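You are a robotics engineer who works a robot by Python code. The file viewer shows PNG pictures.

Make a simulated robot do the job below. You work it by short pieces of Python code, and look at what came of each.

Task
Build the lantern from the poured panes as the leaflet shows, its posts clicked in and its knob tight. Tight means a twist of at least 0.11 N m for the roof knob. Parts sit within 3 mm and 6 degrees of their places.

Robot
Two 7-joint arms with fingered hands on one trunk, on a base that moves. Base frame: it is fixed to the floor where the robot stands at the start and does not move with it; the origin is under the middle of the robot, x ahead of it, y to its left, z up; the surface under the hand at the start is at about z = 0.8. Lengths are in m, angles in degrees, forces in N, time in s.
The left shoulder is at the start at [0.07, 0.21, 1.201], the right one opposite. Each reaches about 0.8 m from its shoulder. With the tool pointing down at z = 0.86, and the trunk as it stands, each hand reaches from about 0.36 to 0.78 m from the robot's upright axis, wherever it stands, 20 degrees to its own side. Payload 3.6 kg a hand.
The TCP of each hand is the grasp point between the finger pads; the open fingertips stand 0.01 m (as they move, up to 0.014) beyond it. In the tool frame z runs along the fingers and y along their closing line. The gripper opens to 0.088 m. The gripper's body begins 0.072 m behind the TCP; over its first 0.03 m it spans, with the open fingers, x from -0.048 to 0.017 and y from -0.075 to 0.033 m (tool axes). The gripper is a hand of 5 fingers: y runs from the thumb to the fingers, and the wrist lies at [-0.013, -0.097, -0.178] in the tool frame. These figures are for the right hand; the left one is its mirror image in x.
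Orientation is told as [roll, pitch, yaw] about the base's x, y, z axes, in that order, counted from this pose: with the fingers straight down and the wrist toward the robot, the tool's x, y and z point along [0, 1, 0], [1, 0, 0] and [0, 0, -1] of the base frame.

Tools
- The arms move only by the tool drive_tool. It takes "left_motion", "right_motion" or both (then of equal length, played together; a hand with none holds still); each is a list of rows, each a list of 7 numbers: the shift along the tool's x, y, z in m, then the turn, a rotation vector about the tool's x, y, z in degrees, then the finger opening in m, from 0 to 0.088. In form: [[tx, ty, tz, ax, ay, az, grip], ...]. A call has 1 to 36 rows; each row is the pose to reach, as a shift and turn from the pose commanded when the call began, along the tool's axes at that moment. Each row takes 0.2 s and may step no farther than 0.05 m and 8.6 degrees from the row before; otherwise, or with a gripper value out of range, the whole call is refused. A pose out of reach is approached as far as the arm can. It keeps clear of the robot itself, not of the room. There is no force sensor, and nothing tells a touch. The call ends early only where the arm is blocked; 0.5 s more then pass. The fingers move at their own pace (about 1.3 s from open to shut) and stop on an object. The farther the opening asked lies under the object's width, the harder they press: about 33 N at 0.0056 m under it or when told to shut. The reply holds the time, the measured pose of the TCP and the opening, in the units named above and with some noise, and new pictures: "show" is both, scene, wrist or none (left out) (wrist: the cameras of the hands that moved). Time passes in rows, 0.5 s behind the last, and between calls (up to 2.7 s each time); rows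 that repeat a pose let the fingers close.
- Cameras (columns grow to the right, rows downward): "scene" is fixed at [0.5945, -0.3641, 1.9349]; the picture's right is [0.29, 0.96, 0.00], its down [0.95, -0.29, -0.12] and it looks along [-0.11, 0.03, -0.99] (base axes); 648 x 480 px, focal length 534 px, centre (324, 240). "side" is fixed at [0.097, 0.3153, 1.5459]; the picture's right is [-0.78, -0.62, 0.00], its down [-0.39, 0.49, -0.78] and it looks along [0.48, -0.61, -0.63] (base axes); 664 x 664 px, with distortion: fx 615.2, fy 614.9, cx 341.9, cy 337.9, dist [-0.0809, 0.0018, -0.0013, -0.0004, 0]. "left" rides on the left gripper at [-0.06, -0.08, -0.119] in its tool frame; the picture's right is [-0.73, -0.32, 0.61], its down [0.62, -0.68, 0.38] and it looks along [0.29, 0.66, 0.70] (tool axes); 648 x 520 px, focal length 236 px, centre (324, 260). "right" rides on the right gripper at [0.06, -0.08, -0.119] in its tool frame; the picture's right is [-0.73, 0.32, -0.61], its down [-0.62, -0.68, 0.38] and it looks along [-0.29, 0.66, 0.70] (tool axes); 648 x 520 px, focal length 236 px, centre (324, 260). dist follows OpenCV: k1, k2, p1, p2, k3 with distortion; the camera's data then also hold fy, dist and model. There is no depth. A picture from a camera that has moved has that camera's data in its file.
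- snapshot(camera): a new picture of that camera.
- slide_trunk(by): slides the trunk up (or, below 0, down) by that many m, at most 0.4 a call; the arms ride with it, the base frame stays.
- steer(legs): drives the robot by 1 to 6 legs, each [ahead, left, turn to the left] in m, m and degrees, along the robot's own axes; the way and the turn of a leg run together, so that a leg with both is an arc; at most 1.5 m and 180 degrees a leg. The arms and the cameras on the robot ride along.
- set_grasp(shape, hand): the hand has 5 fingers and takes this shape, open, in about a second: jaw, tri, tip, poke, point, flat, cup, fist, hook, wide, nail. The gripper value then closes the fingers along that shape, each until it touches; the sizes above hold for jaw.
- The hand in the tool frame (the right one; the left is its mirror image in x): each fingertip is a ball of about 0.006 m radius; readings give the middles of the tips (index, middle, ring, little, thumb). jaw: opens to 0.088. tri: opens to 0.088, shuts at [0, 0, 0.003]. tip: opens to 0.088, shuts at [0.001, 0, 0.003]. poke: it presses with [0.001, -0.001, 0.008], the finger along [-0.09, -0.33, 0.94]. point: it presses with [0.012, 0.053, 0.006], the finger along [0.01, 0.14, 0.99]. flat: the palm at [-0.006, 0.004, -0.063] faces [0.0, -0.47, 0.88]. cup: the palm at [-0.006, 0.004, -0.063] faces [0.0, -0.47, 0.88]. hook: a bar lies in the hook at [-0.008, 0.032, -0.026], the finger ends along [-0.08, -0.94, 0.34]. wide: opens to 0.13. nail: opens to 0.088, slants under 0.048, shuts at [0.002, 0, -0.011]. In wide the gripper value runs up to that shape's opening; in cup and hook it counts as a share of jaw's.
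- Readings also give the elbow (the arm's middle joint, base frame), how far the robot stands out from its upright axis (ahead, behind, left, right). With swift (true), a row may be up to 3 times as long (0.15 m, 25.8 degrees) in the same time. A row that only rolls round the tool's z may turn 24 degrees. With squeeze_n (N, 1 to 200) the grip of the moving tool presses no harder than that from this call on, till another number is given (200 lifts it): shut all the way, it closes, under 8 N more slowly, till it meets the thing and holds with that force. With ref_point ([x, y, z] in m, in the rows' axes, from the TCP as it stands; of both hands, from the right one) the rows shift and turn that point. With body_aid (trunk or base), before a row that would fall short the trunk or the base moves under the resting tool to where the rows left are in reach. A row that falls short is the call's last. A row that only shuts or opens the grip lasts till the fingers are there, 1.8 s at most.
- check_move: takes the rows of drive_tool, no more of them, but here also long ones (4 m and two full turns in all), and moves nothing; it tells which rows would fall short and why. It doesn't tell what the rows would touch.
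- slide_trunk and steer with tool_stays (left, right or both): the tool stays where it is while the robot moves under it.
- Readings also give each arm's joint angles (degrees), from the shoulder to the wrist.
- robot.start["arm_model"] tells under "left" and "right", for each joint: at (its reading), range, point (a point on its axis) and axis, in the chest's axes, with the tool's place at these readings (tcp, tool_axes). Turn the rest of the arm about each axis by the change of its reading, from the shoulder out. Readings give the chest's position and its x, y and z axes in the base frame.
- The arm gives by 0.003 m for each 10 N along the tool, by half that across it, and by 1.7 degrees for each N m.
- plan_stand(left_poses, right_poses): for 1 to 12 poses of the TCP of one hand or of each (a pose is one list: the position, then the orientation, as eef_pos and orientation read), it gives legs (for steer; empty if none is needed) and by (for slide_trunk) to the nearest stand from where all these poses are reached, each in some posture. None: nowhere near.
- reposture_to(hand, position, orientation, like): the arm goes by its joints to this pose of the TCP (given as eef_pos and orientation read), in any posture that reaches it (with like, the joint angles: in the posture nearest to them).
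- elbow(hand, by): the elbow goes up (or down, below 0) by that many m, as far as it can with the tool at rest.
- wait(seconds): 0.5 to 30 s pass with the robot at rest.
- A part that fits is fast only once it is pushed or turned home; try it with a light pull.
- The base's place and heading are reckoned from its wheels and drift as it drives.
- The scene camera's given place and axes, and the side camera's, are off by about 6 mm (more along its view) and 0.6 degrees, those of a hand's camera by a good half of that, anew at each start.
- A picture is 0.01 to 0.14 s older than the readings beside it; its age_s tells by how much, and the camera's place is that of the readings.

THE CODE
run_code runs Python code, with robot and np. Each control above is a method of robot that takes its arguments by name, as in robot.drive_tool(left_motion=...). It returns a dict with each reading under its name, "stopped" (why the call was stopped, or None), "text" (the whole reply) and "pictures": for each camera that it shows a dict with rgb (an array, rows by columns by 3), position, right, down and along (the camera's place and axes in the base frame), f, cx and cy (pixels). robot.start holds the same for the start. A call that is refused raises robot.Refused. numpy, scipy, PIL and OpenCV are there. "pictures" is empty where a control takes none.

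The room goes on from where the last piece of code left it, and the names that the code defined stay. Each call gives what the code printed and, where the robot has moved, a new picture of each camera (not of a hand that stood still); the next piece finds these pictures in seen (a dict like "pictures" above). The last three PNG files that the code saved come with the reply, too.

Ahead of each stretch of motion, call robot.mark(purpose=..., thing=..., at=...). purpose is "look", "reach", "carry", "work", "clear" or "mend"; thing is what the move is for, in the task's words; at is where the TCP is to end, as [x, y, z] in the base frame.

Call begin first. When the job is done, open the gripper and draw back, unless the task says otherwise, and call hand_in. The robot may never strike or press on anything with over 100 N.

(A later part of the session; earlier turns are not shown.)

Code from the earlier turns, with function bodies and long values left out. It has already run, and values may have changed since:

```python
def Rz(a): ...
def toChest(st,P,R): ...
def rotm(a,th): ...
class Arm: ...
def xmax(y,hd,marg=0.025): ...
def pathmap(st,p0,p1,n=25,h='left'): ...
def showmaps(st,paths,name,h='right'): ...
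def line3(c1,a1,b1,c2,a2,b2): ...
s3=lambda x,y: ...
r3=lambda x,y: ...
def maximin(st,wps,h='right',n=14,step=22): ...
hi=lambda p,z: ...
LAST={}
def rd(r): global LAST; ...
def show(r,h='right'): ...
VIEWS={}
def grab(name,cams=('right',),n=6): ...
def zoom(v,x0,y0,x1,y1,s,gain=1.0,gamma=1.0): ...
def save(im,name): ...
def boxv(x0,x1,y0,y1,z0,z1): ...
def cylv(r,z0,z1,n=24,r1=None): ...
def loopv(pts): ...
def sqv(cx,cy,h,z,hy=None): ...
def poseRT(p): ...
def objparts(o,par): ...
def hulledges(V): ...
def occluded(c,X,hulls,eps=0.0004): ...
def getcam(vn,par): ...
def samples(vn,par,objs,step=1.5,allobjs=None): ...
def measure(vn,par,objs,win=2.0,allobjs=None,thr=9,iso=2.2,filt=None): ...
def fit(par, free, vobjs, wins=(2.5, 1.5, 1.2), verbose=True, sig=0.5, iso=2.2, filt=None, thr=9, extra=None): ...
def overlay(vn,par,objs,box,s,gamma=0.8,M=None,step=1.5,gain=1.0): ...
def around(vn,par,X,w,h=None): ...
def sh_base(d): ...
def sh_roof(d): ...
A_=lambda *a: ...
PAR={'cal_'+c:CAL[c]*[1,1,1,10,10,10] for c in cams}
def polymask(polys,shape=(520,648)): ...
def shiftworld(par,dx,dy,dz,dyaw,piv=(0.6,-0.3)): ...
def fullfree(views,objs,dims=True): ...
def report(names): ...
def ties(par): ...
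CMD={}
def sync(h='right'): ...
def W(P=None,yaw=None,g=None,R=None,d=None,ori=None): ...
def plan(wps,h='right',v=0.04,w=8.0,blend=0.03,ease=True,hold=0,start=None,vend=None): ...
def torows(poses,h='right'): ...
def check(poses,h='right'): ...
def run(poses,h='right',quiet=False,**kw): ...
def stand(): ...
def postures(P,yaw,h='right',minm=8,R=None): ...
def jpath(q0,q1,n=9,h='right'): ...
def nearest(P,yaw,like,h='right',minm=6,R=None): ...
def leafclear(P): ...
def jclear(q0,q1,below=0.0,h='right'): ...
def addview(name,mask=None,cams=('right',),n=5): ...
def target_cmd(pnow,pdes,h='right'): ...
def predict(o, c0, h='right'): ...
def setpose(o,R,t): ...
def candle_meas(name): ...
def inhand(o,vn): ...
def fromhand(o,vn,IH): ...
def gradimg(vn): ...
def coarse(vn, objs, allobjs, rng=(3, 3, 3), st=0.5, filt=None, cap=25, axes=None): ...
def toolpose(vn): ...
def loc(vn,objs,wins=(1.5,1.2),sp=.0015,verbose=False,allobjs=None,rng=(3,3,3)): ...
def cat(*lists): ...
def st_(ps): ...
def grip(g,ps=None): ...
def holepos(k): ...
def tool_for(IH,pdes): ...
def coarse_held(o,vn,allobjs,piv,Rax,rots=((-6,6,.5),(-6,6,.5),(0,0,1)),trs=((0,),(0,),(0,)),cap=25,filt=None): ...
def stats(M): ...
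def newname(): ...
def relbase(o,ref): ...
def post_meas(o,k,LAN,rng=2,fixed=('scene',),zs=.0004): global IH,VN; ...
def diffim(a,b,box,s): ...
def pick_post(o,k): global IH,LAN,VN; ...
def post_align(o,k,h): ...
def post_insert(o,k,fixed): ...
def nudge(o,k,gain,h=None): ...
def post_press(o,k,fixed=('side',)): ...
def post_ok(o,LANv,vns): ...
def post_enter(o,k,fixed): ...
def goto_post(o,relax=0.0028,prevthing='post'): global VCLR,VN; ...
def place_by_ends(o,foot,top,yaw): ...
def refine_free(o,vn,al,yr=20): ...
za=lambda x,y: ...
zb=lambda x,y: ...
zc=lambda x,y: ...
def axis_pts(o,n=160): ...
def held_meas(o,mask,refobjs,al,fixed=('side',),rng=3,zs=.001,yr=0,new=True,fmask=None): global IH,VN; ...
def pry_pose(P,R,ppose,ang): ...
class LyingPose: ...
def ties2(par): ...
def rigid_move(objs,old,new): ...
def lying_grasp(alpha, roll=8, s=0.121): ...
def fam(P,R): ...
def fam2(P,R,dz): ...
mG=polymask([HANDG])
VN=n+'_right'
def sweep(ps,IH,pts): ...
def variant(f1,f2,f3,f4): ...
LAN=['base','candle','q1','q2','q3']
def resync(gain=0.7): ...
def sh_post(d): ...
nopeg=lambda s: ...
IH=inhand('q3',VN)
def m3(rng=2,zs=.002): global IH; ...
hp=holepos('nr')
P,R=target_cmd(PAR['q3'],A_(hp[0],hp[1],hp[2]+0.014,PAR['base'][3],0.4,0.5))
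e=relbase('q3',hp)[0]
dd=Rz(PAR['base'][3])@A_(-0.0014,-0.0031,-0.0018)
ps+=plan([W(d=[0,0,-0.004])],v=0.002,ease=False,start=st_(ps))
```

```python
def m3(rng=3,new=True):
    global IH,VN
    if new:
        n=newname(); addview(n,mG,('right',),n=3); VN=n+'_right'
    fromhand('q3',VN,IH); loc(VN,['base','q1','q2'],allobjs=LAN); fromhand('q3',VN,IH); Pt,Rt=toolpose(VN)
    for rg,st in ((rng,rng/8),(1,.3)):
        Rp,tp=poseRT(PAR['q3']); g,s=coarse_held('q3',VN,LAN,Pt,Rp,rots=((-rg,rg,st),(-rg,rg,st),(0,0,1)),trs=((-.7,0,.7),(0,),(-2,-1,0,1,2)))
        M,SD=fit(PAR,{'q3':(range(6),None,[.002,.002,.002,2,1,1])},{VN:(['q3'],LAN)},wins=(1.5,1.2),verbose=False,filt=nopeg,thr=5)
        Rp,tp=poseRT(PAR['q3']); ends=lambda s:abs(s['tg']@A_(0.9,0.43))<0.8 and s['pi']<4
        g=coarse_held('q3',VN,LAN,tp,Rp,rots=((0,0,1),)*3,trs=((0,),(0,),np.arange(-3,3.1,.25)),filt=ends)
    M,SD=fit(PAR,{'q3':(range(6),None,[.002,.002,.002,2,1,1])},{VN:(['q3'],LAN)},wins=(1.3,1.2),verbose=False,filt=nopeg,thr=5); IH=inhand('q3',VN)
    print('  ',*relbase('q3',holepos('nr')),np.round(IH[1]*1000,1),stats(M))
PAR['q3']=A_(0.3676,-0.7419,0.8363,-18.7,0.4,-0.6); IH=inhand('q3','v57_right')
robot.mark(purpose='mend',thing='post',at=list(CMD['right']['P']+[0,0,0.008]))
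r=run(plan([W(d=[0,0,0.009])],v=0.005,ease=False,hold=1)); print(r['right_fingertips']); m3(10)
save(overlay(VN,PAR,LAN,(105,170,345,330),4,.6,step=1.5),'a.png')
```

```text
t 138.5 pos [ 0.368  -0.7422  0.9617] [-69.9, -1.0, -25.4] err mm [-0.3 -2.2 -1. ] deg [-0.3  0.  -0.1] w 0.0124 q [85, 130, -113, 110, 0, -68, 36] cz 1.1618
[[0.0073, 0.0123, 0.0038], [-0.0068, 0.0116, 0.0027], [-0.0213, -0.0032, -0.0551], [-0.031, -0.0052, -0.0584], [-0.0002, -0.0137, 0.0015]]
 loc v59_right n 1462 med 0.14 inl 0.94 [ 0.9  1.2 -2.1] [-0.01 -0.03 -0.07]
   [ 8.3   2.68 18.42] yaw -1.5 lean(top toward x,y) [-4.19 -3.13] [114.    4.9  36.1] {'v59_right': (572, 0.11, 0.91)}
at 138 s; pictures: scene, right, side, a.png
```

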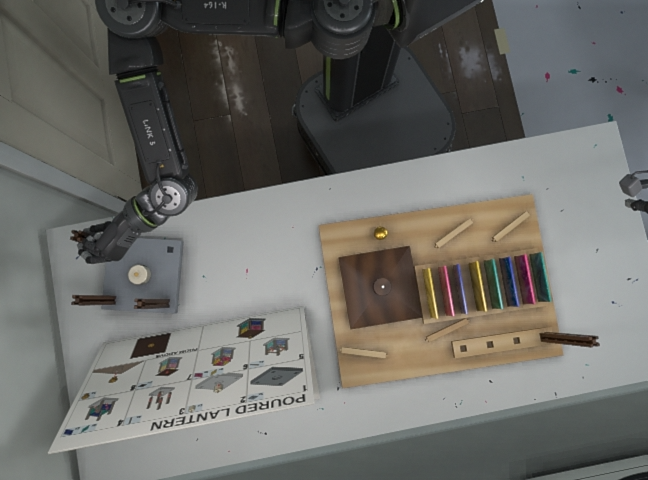

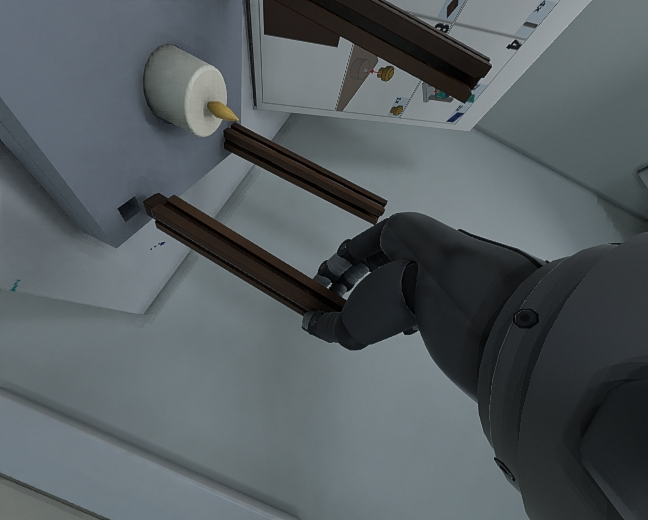

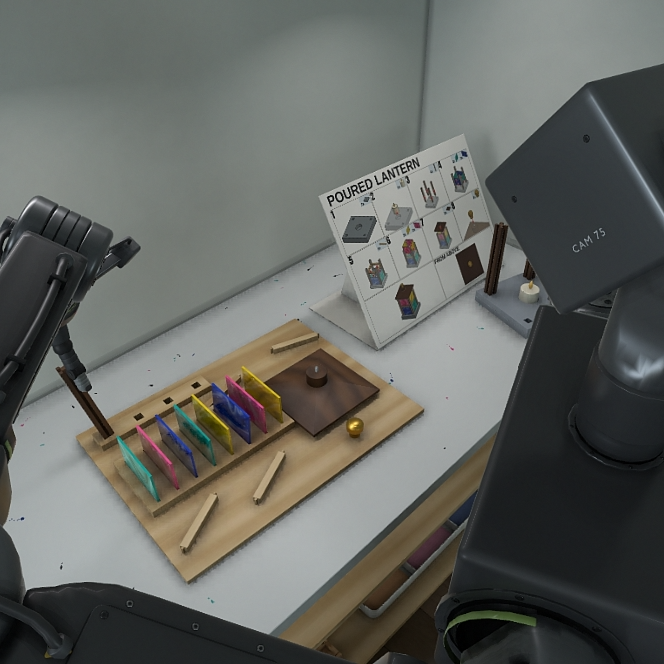

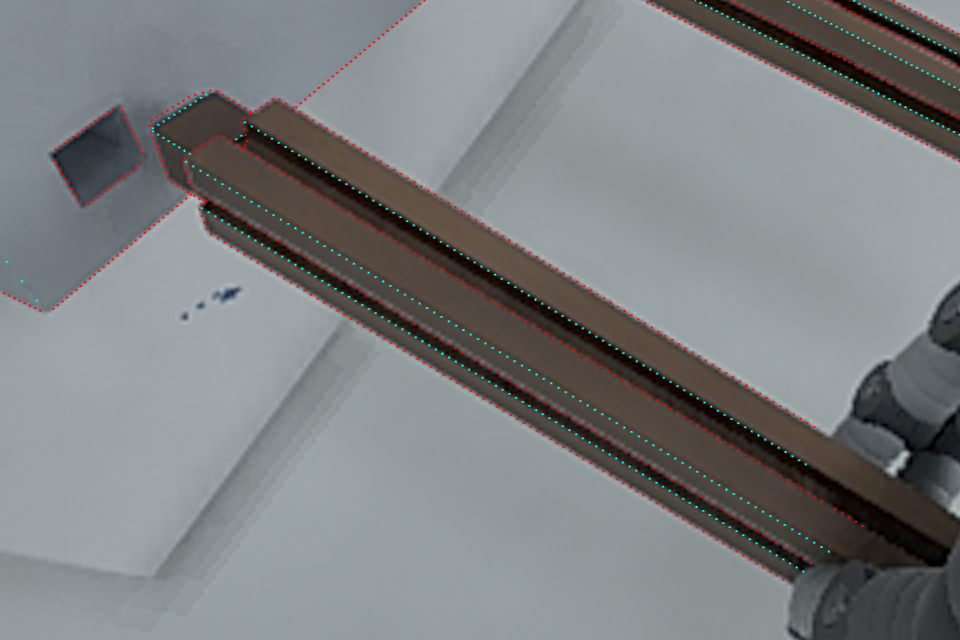

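```python
def try_enter(tol=1.4):
    e=relbase('q3',hp)[0]
    if max(abs(e[:2]))>tol: return None
    d=A_(hp[0],hp[1],0)-A_(*PAR['q3'][:2],0); d*=0.6; d[2]=-(e[2]-9.5)*1e-3
    run(plan([W(d=d*[1,1,0.3]),W(d=d*[0,0,0.7])],v=0.002,ease=False,blend=0)); m3()
    return relbase('q3',hp)[0][2]<10.8
r=run(post_align('q3','nr',0.002)); m3(4); ok=try_enter(); print(ok)
if ok is None:
    run(nudge('q3','nr',0.7,0.0015)); m3(); ok=try_enter(); print(ok)
save(overlay(VN,PAR,LAN,(105,180,195,250),7,.6,step=1.5),'a.png')
```

```text
t 140.4 pos [ 0.3696 -0.737   0.9599] [-73.3, 2.6, -24.1] err mm [-0.5 -0.5  1.3] deg [-0.4 -0.3 -0.3] w 0.0124 q [83, 129, -114, 111, -1, -69, 34] cz 1.1618
 loc v60_right n 1485 med 0.14 inl 0.91 [-0.3 -1.5 -2.1] [-0.02  0.05  0.02]
   [-3.19  3.5  14.29] yaw 0.7 lean(top toward x,y) [ 0.96 -1.14] [114.5   1.4  34.4] {'v60_right': (609, 0.1, 0.89)}
None
t 141.3 pos [ 0.3709 -0.7416  0.9578] [-73.3, 2.6, -24.1] err mm [-0.4 -2.1  0. ] deg [-0.4 -0.3 -0.3] w 0.0135 q [83, 128, -114, 110, -1, -68, 34] cz 1.1618
 loc v61_right n 1452 med 0.13 inl 0.92 [ 0.5 -0.7 -1.7] [-0.01  0.02 -0.08]
   [ 0.07  0.55 13.12] yaw -0.1 lean(top toward x,y) [ 0.8  -1.24] [114.7   2.2  34. ] {'v61_right': (603, 0.1, 0.89)}
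t 142.4 pos [ 0.3705 -0.7397  0.9557] [-73.3, 2.5, -24.1] err mm [-0.7  0.1  1.6] deg [-0.4 -0.4 -0.3] w 0.0135 q [84, 128, -115, 109, -1, -69, 34] cz 1.1621
 loc v62_right n 1444 med 0.13 inl 0.92 [-0.1 -1.9 -2.2] [ 0.07  0.02 -0.05]
   [-2.89  0.05 11.79] yaw 1.6 lean(top toward x,y) [ 1.86 -0.47] [113.2  -0.5  34.8] {'v62_right': (611, 0.09, 0.91)}
False
at 142 s; pictures: scene, right, side, a.png
```

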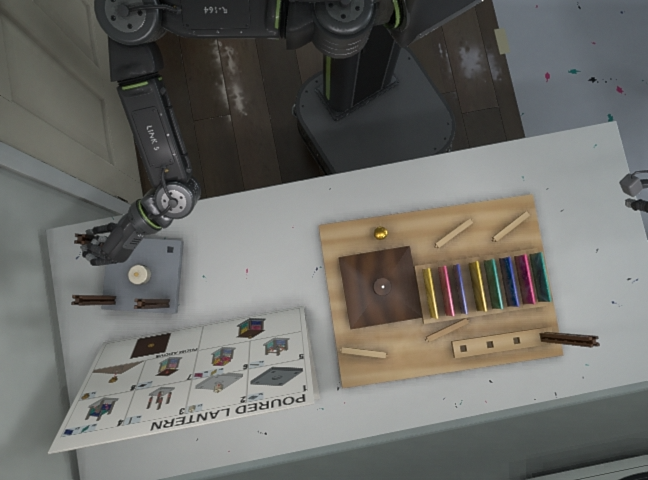

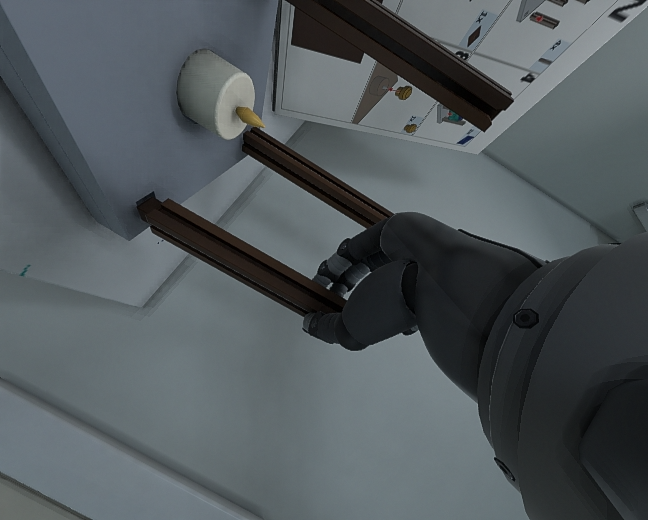

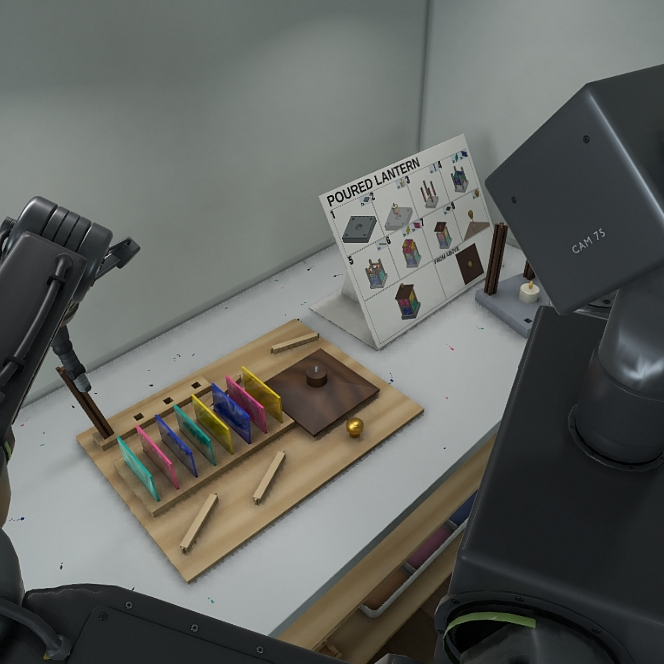

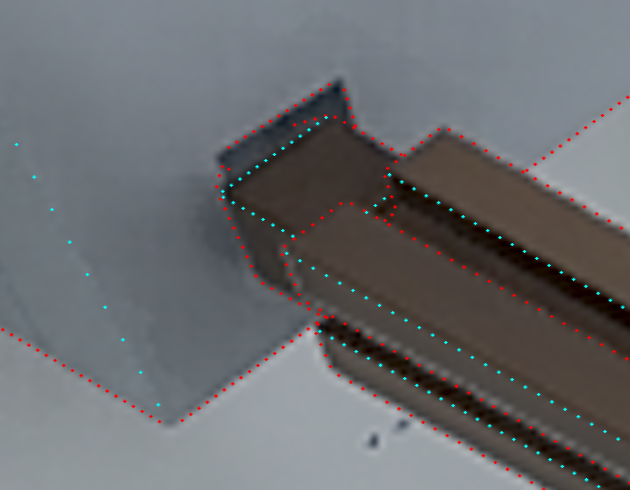

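```python
import inspect
G=grab('t0',('scene','side','right'),3)
from PIL import Image
Image.fromarray(zoom(G['side'],0,0,664,664,2)).save('a.png')
Image.fromarray(zoom(G['scene'],0,0,648,480,2)).save('b.png')
Image.fromarray(overlay(VN,PAR,LAN,(0,0,648,520),2)).save('c.png')
```

```text
at 142 s; pictures: a.png, b.png, c.png
```

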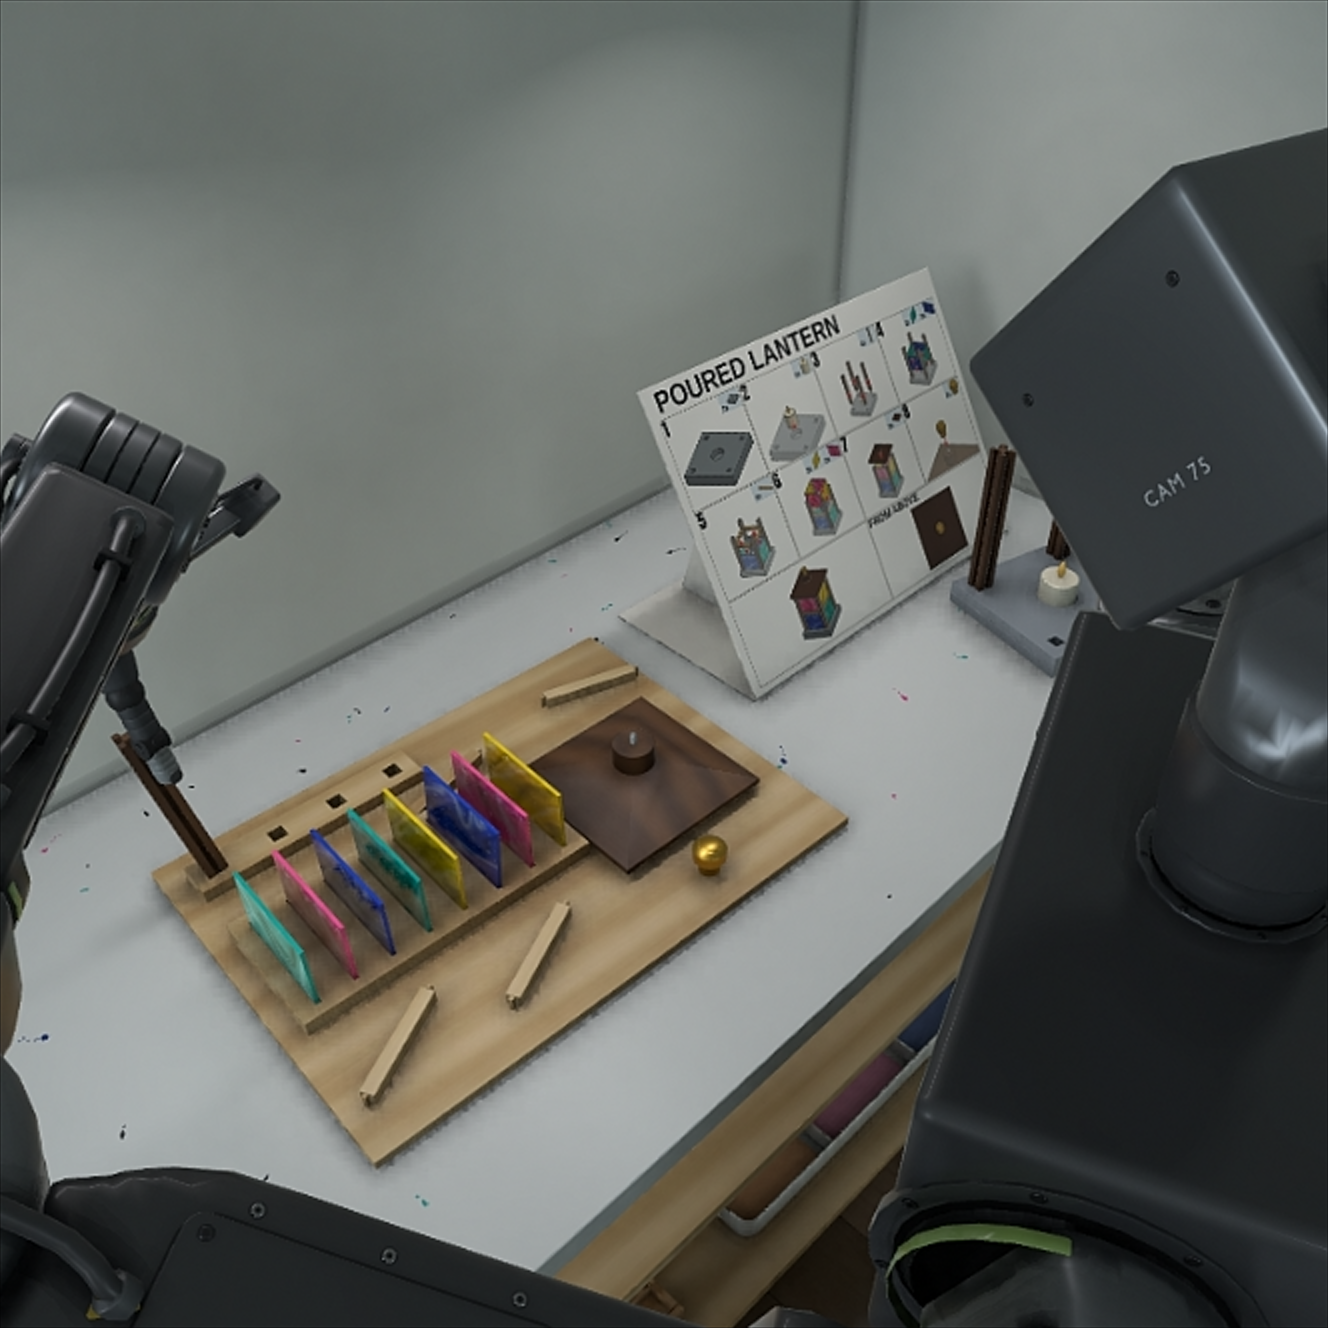

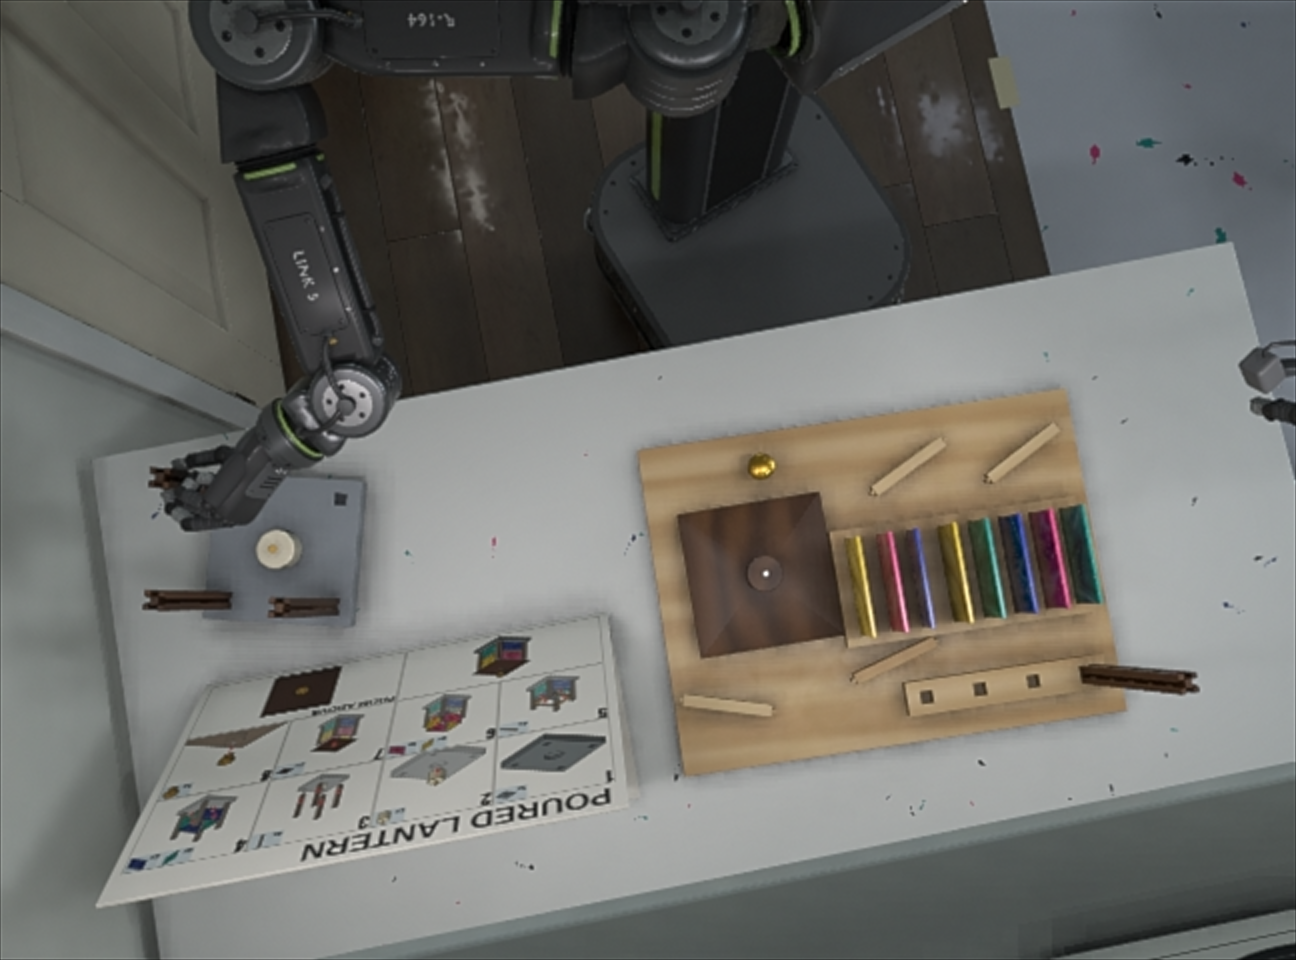

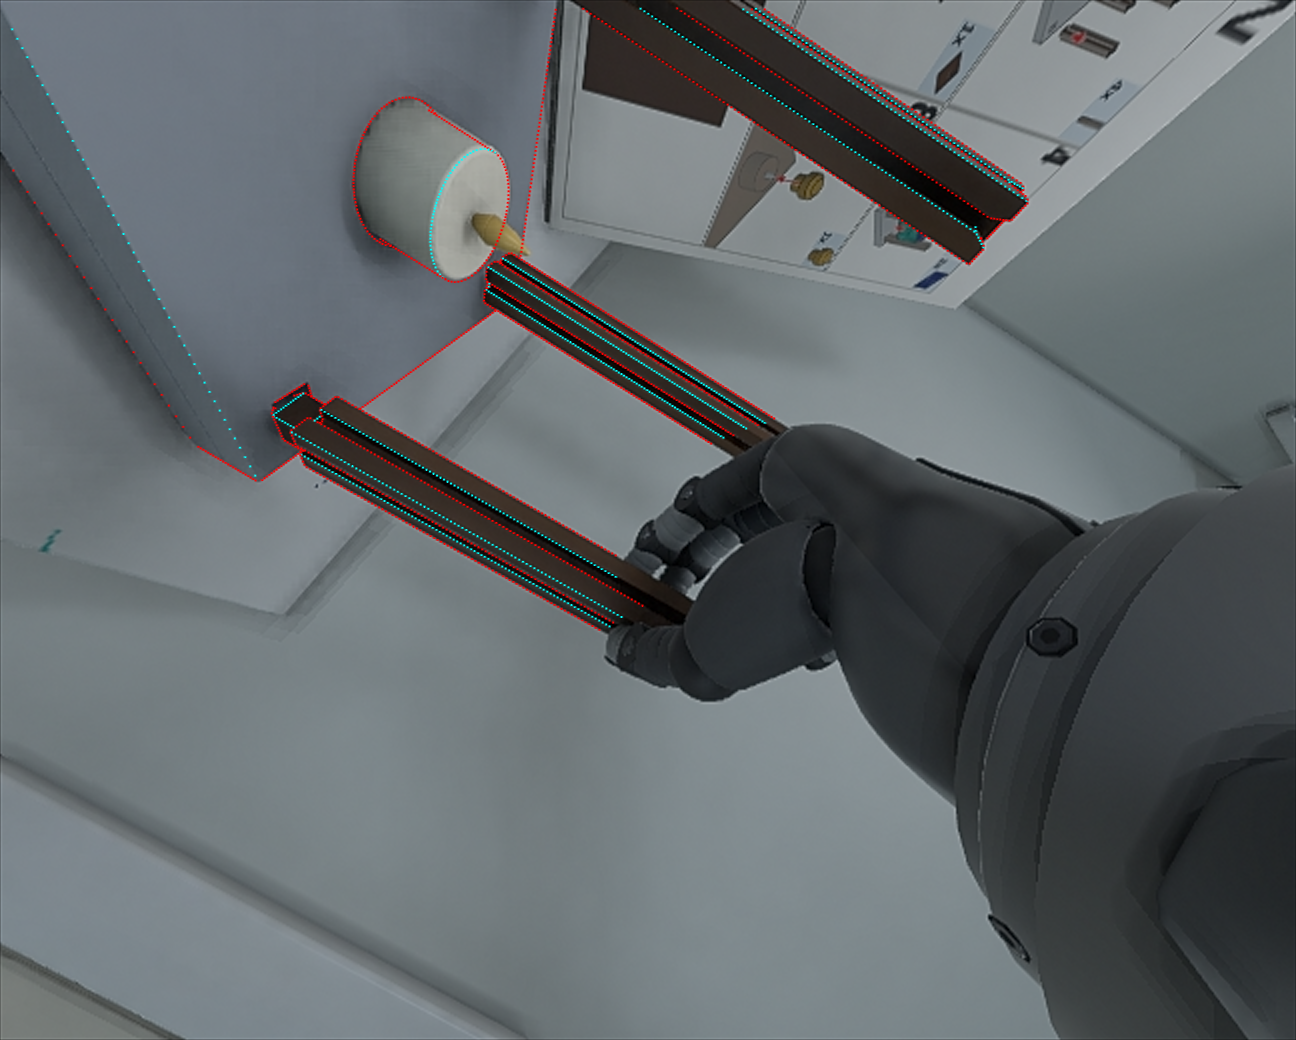

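```python
hp=holepos('nr')
m3(2)
print(CMD['right']['P'],LAST['right_eef_pos'])
robot.mark(purpose='mend',thing='post',at=list(CMD['right']['P']+[0.002,-0.001,-0.008]))
e=relbase('q3',hp)[0]
d=Rz(PAR['base'][3])@A_(-e[0],-e[1],0)*1e-3*0.75
run(plan([W(d=d*0.3+[0,0,0.0018]),W(d=d*0.7+[0,0,0.0004])],v=0.002,ease=False,blend=0)); m3(3)
```

```text
loc v63_right n 1451 med 0.13 inl 0.92 [-0.1 -1.8 -2.2] [ 0.07  0.02 -0.05]
   [-2.92  0.12 11.83] yaw 1.6 lean(top toward x,y) [ 1.89 -0.52] [113.2  -0.6  34.7] {'v63_right': (612, 0.09, 0.92)}
[ 0.3712 -0.7398  0.9541] [0.3705, -0.7397, 0.9557]
t 143.5 pos [ 0.3726 -0.7405  0.9562] [-73.4, 2.5, -24.1] err mm [-0.6  0.1 -0.1] deg [-0.5 -0.3 -0.2] w 0.0148 q [84, 128, -114, 109, -1, -69, 34] cz 1.1631
 loc v64_right n 1446 med 0.14 inl 0.92 [ 1.  -0.7 -1.8] [ 0.02  0.08 -0.11]
   [ 1.73  1.26 11.97] yaw -0.6 lean(top toward x,y) [ 0.96 -1.31] [114.6   1.7  33.8] {'v64_right': (608, 0.1, 0.91)}
at 143 s; pictures: scene, side
```

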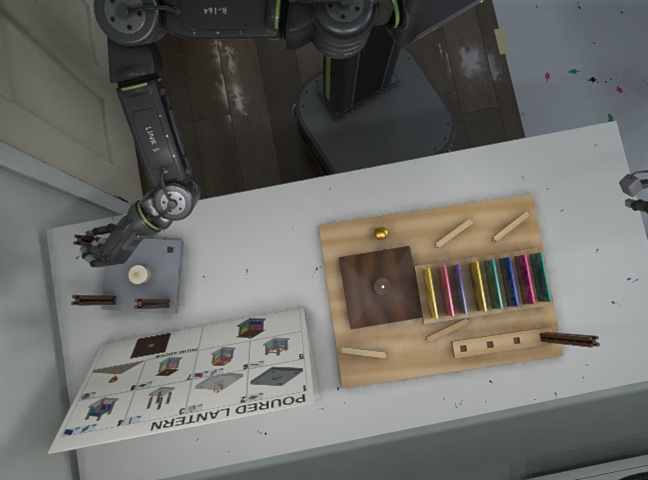

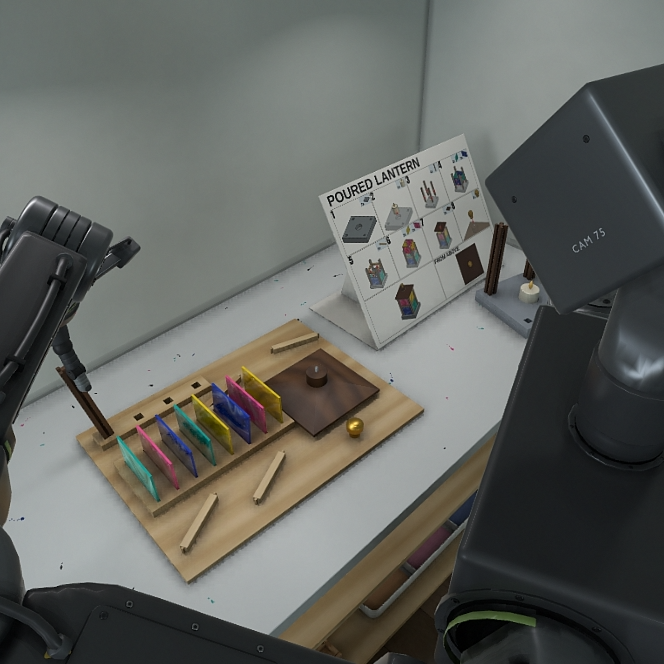

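```python
e=relbase('q3',hp)[0]
d=Rz(PAR['base'][3])@A_(-e[0],-e[1],0)*1e-3*0.35
run(plan([W(d=d+[0,0,-0.003])],v=0.0012,ease=False,blend=0)); m3(3)
```

```text
t 144.8 pos [ 0.3718 -0.7423  0.9557] [-73.4, 2.6, -24.1] err mm [-0.7 -1.4  2.4] deg [-0.4 -0.3 -0.2] w 0.0125 q [84, 128, -115, 109, -1, -69, 35] cz 1.161
 loc v65_right n 1457 med 0.14 inl 0.92 [ 0.1 -1.7 -1.9] [-0.02 -0.02  0.01]
   [ 3.08 -1.8  11.75] yaw 0.3 lean(top toward x,y) [ 0.06 -0.04] [112.4   3.3  35.8] {'v65_right': (626, 0.09, 0.92)}
at 145 s; pictures: scene, side
```

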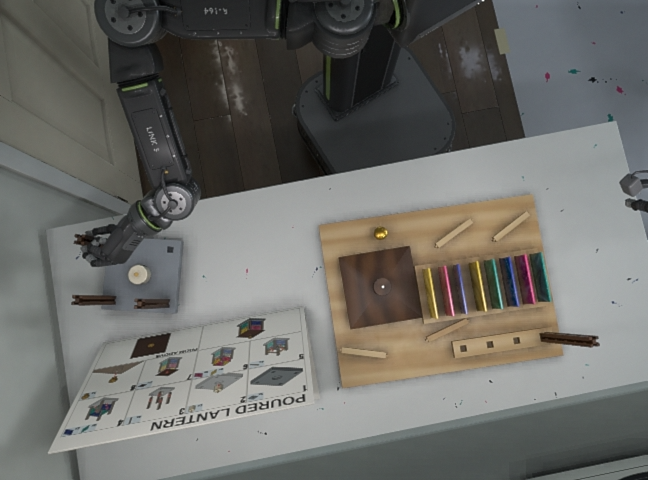

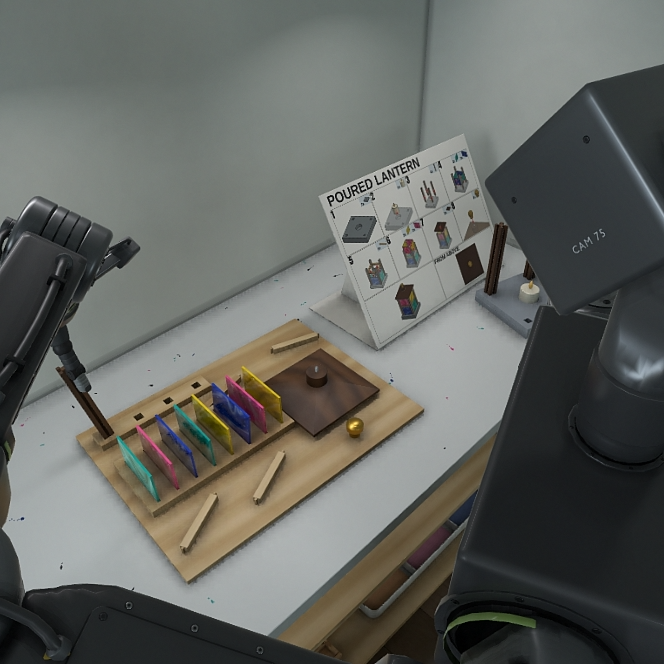

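```python
n=newname(); addview(n,mG,('right',),n=10); vz=n+'_right'; PAR['v_'+vz]=PAR['v_'+VN].copy()
ims=[]
for vn in ['v63_right','v64_right',vz]:
    box=around(vn,PAR,hp,50)
    ims.append(np.vstack([zoom(VIEWS[vn],*box,10,1.6,0.7),overlay(vn,PAR,['base'] if vn!=vz else LAN,box,10,0.7,gain=1.6)]))
save(np.hstack(ims),'a.png')
save(zoom(VIEWS[vz],270,210,430,370,6,1.5,0.7),'b.png')
```

```text
at 145 s; pictures: a.png, b.png
```

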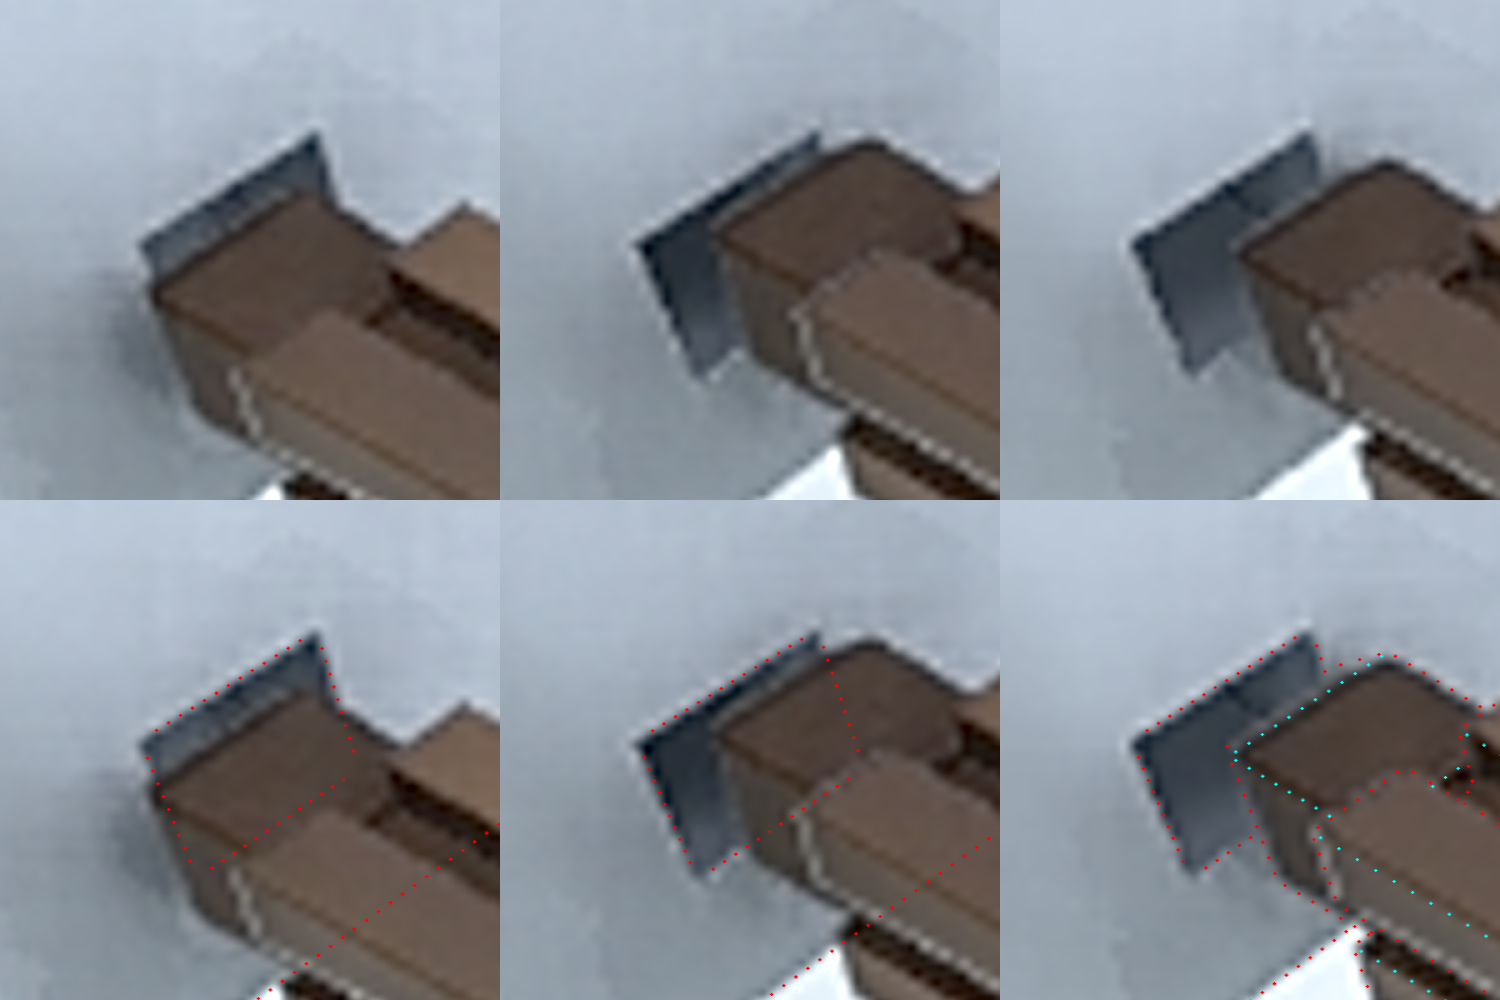

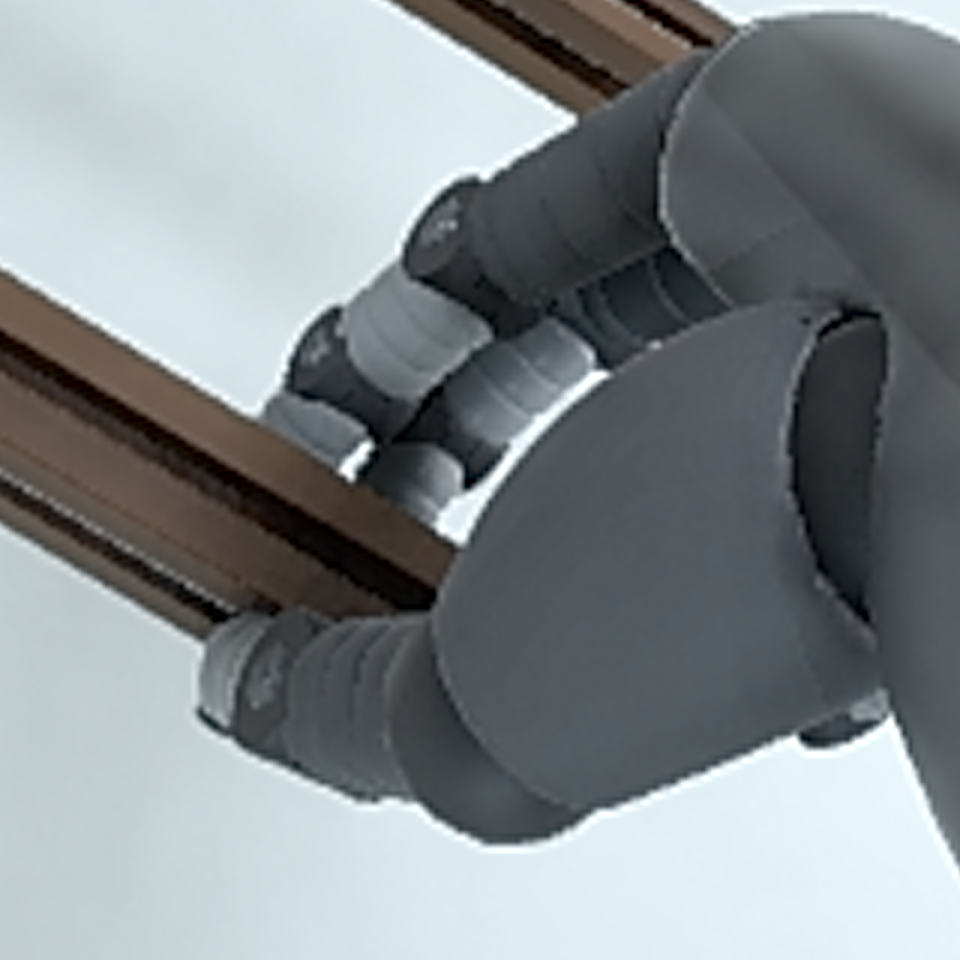

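```python
e=relbase('q3',hp)[0]
d=Rz(PAR['base'][3])@A_(-e[0],-e[1],0)*1e-3*1.0
run(plan([W(d=d+[0,0,0.0005])],v=0.0012,ease=False,blend=0)); m3(3)
```

```text
t 146.3 pos [ 0.3702 -0.7404  0.9559] [-73.3, 2.6, -24.1] err mm [ 0.  -2.3  2.1] deg [-0.4 -0.3 -0.3] w 0.0126 q [85, 128, -116, 109, -2, -69, 34] cz 1.1652
 loc v67_right n 1474 med 0.13 inl 0.91 [-0.8  0.8 -0.7] [-0.12  0.02  0.05]
   [ 2.93 -1.99 11.75] yaw -1.0 lean(top toward x,y) [-1.14  0.46] [111.7   6.5  36.6] {'v67_right': (595, 0.11, 0.96)}
at 146 s; pictures: scene, side
```

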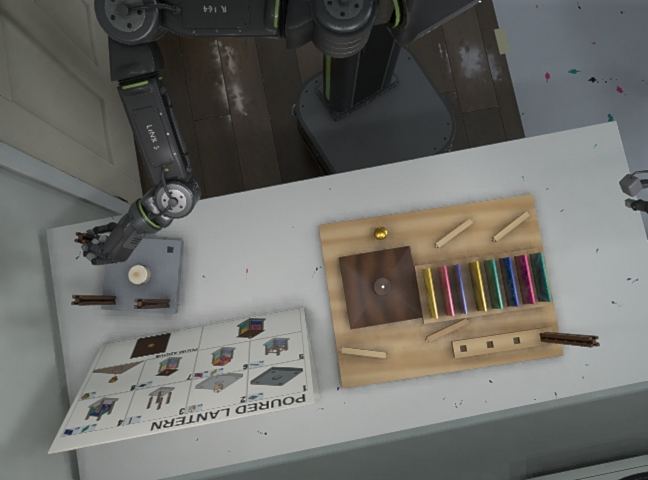

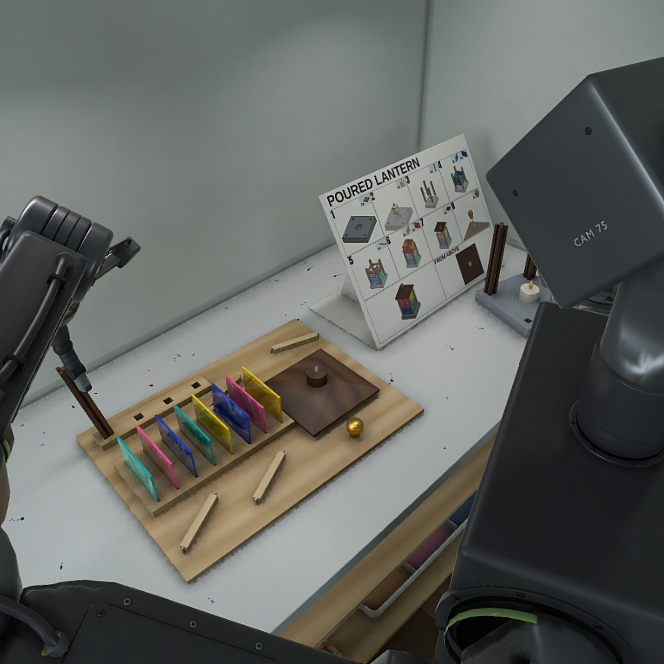

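```python
run(plan([W(d=[0,0,0.0012])],v=0.0006,ease=False,blend=0)); m3(3)
```

```text
t 147.4 pos [ 0.3691 -0.7399  0.9552] [-73.3, 2.6, -24.1] err mm [-1.1 -1.8  0.2] deg [-0.4 -0.3 -0.3] w 0.0126 q [85, 128, -116, 110, -2, -69, 34] cz 1.1652
 loc v68_right n 1463 med 0.14 inl 0.91 [ 0.1 -0.8 -1.7] [0.03 0.09 0.03]
   [-2.03  0.61 12.76] yaw -0.2 lean(top toward x,y) [ 1.23 -0.63] [112.5   1.2  35.2] {'v68_right': (602, 0.1, 0.93)}
at 147 s; pictures: scene, side
```

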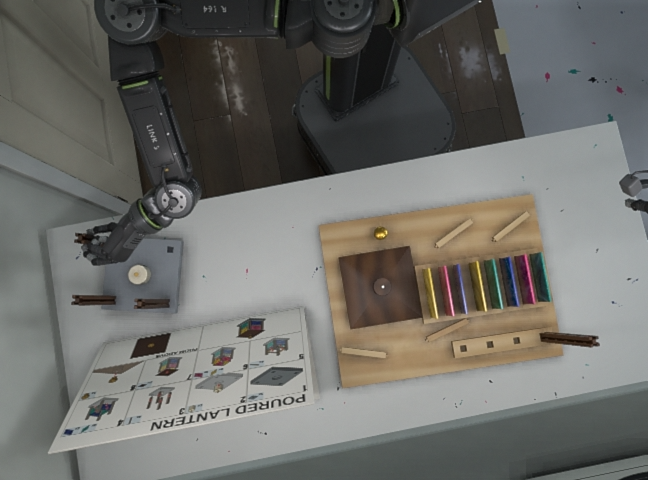

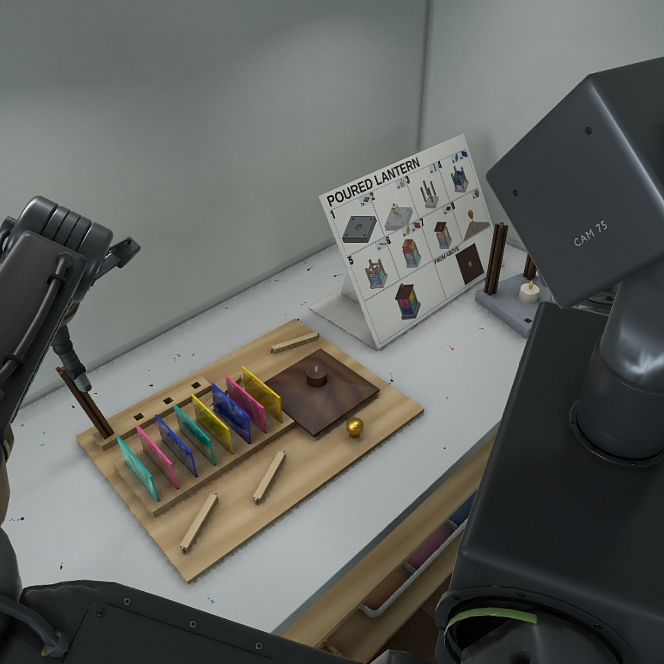

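```python
d=Rz(PAR['base'][3])@A_(0.8,0.2,0)*1e-3
run(plan([W(d=d+[0,0,-0.0026])],v=0.001,ease=False,blend=0)); m3(3)
```

```text
t 148.7 pos [ 0.371  -0.7402  0.9528] [-73.3, 2.6, -24.1] err mm [-0.  -2.   0.4] deg [-0.4 -0.3 -0.3] w 0.0125 q [86, 128, -116, 109, -2, -69, 34] cz 1.1652
 loc v69_right n 1443 med 0.14 inl 0.92 [ 0.9 -1.  -1.7] [ 0.02  0.04 -0.01]
   [-0.47  0.15  8.63] yaw -0.5 lean(top toward x,y) [ 0.66 -0.6 ] [113.1   2.   35. ] {'v69_right': (587, 0.1, 0.93)}
at 149 s; pictures: scene, right, side
```

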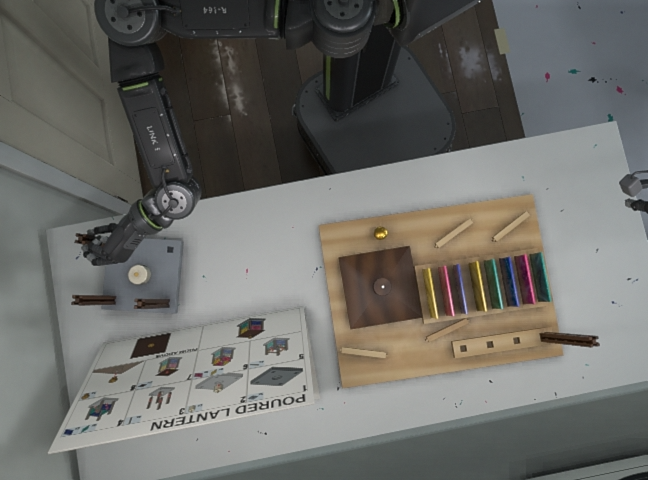

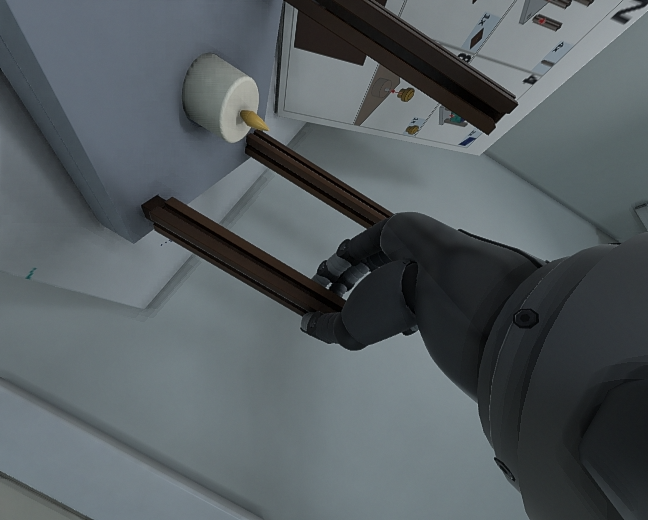

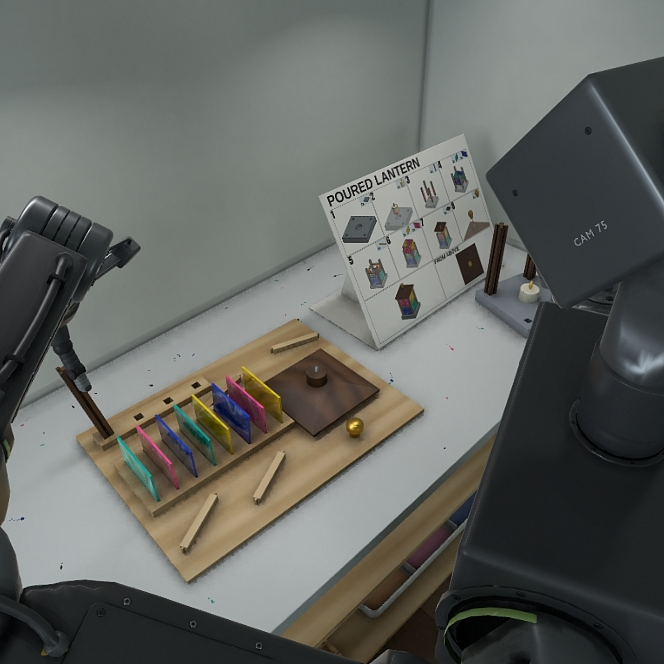

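```python
robot.mark(purpose='work',thing='post',at=list(CMD['right']['P']+[0,0,-0.0086]))
d=Rz(PAR['base'][3])@A_(-0.8,0.8,0)*1e-3
run(plan([W(d=d+[0,0,-0.0085])],v=0.002,ease=False,blend=0)); m3(3)
```

```text
t 150.4 pos [ 0.3696 -0.7377  0.9447] [-73.3, 2.6, -24.1] err mm [-0.9 -0.5  0.8] deg [-0.4 -0.3 -0.3] w 0.014 q [86, 128, -118, 109, -3, -69, 36] cz 1.1652
 loc v70_right n 1439 med 0.13 inl 0.90 [ 0.7  0.5 -0.2] [ 0.01  0.04 -0.02]
   [-0.62  0.64  1.89] yaw -0.8 lean(top toward x,y) [-0.11  0.03] [111.8   3.6  35.6] {'v70_right': (600, 0.12, 0.94)}
at 150 s; pictures: scene, right, side
```

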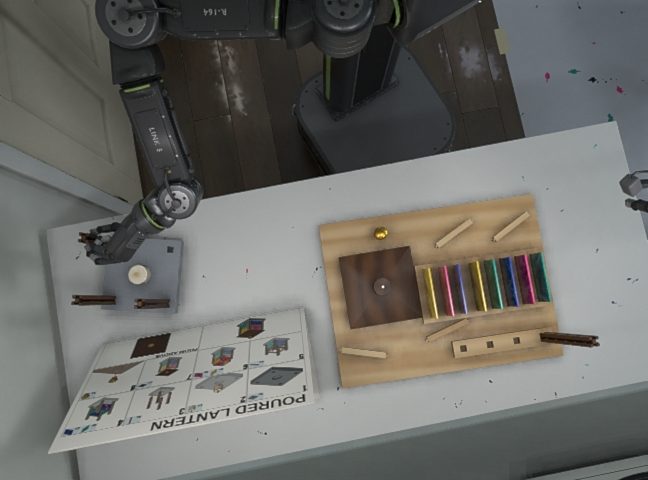

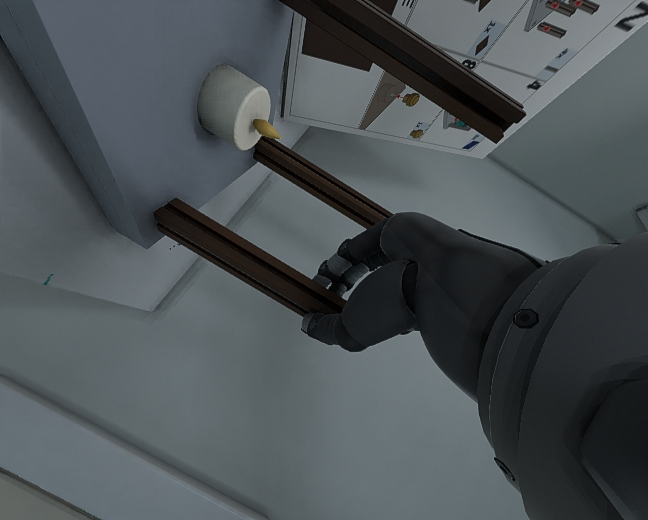

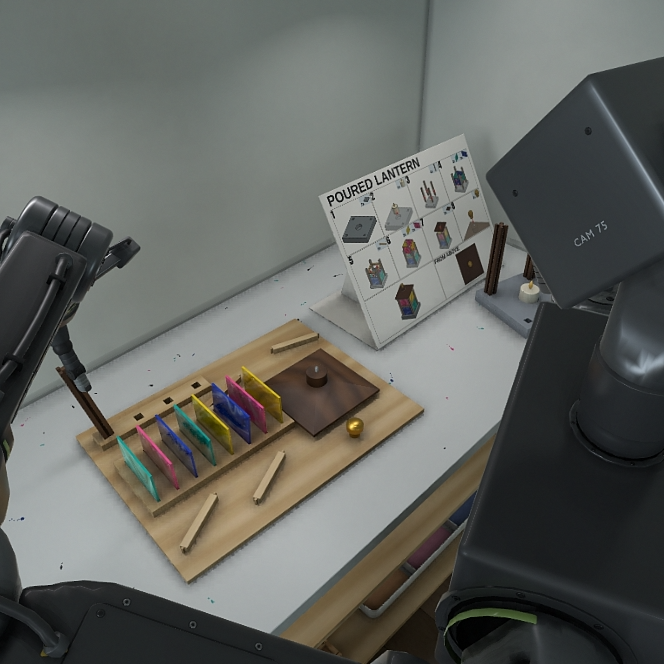

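```python
run(plan([W(d=[0,0,-0.007])],v=0.002,ease=False,blend=0,hold=1)); m3(3)
```

```text
t 151.6 pos [ 0.3713 -0.7385  0.939 ] [-73.5, 2.5, -24.1] err mm [ 0.8 -1.3  2.1] deg [-0.6 -0.3 -0.2] w 0.014 q [86, 127, -120, 108, -4, -69, 37] cz 1.1666
 loc v71_right n 1442 med 0.13 inl 0.90 [ 0.2 -0.9 -1.7] [ 0.06  0.01 -0.04]
Traceback (most recent call last):
  File "code107", line 1, in <module>
    run(plan([W(d=[0,0,-0.007])],v=0.002,ease=False,blend=0,hold=1)); m3(3)
                                                                      ~~^^^
  File "code92", line 11, in m3
    g=coarse_held('q3',VN,LAN,tp,Rp,rots=((0,0,1),)*3,trs=((0,),(0,),np.arange(-3,3.1,.25)),filt=ends)
IndexError: too many indices for array: array is 1-dimensional, but 2 were indexed
at 152 s; pictures: scene, right, side
```

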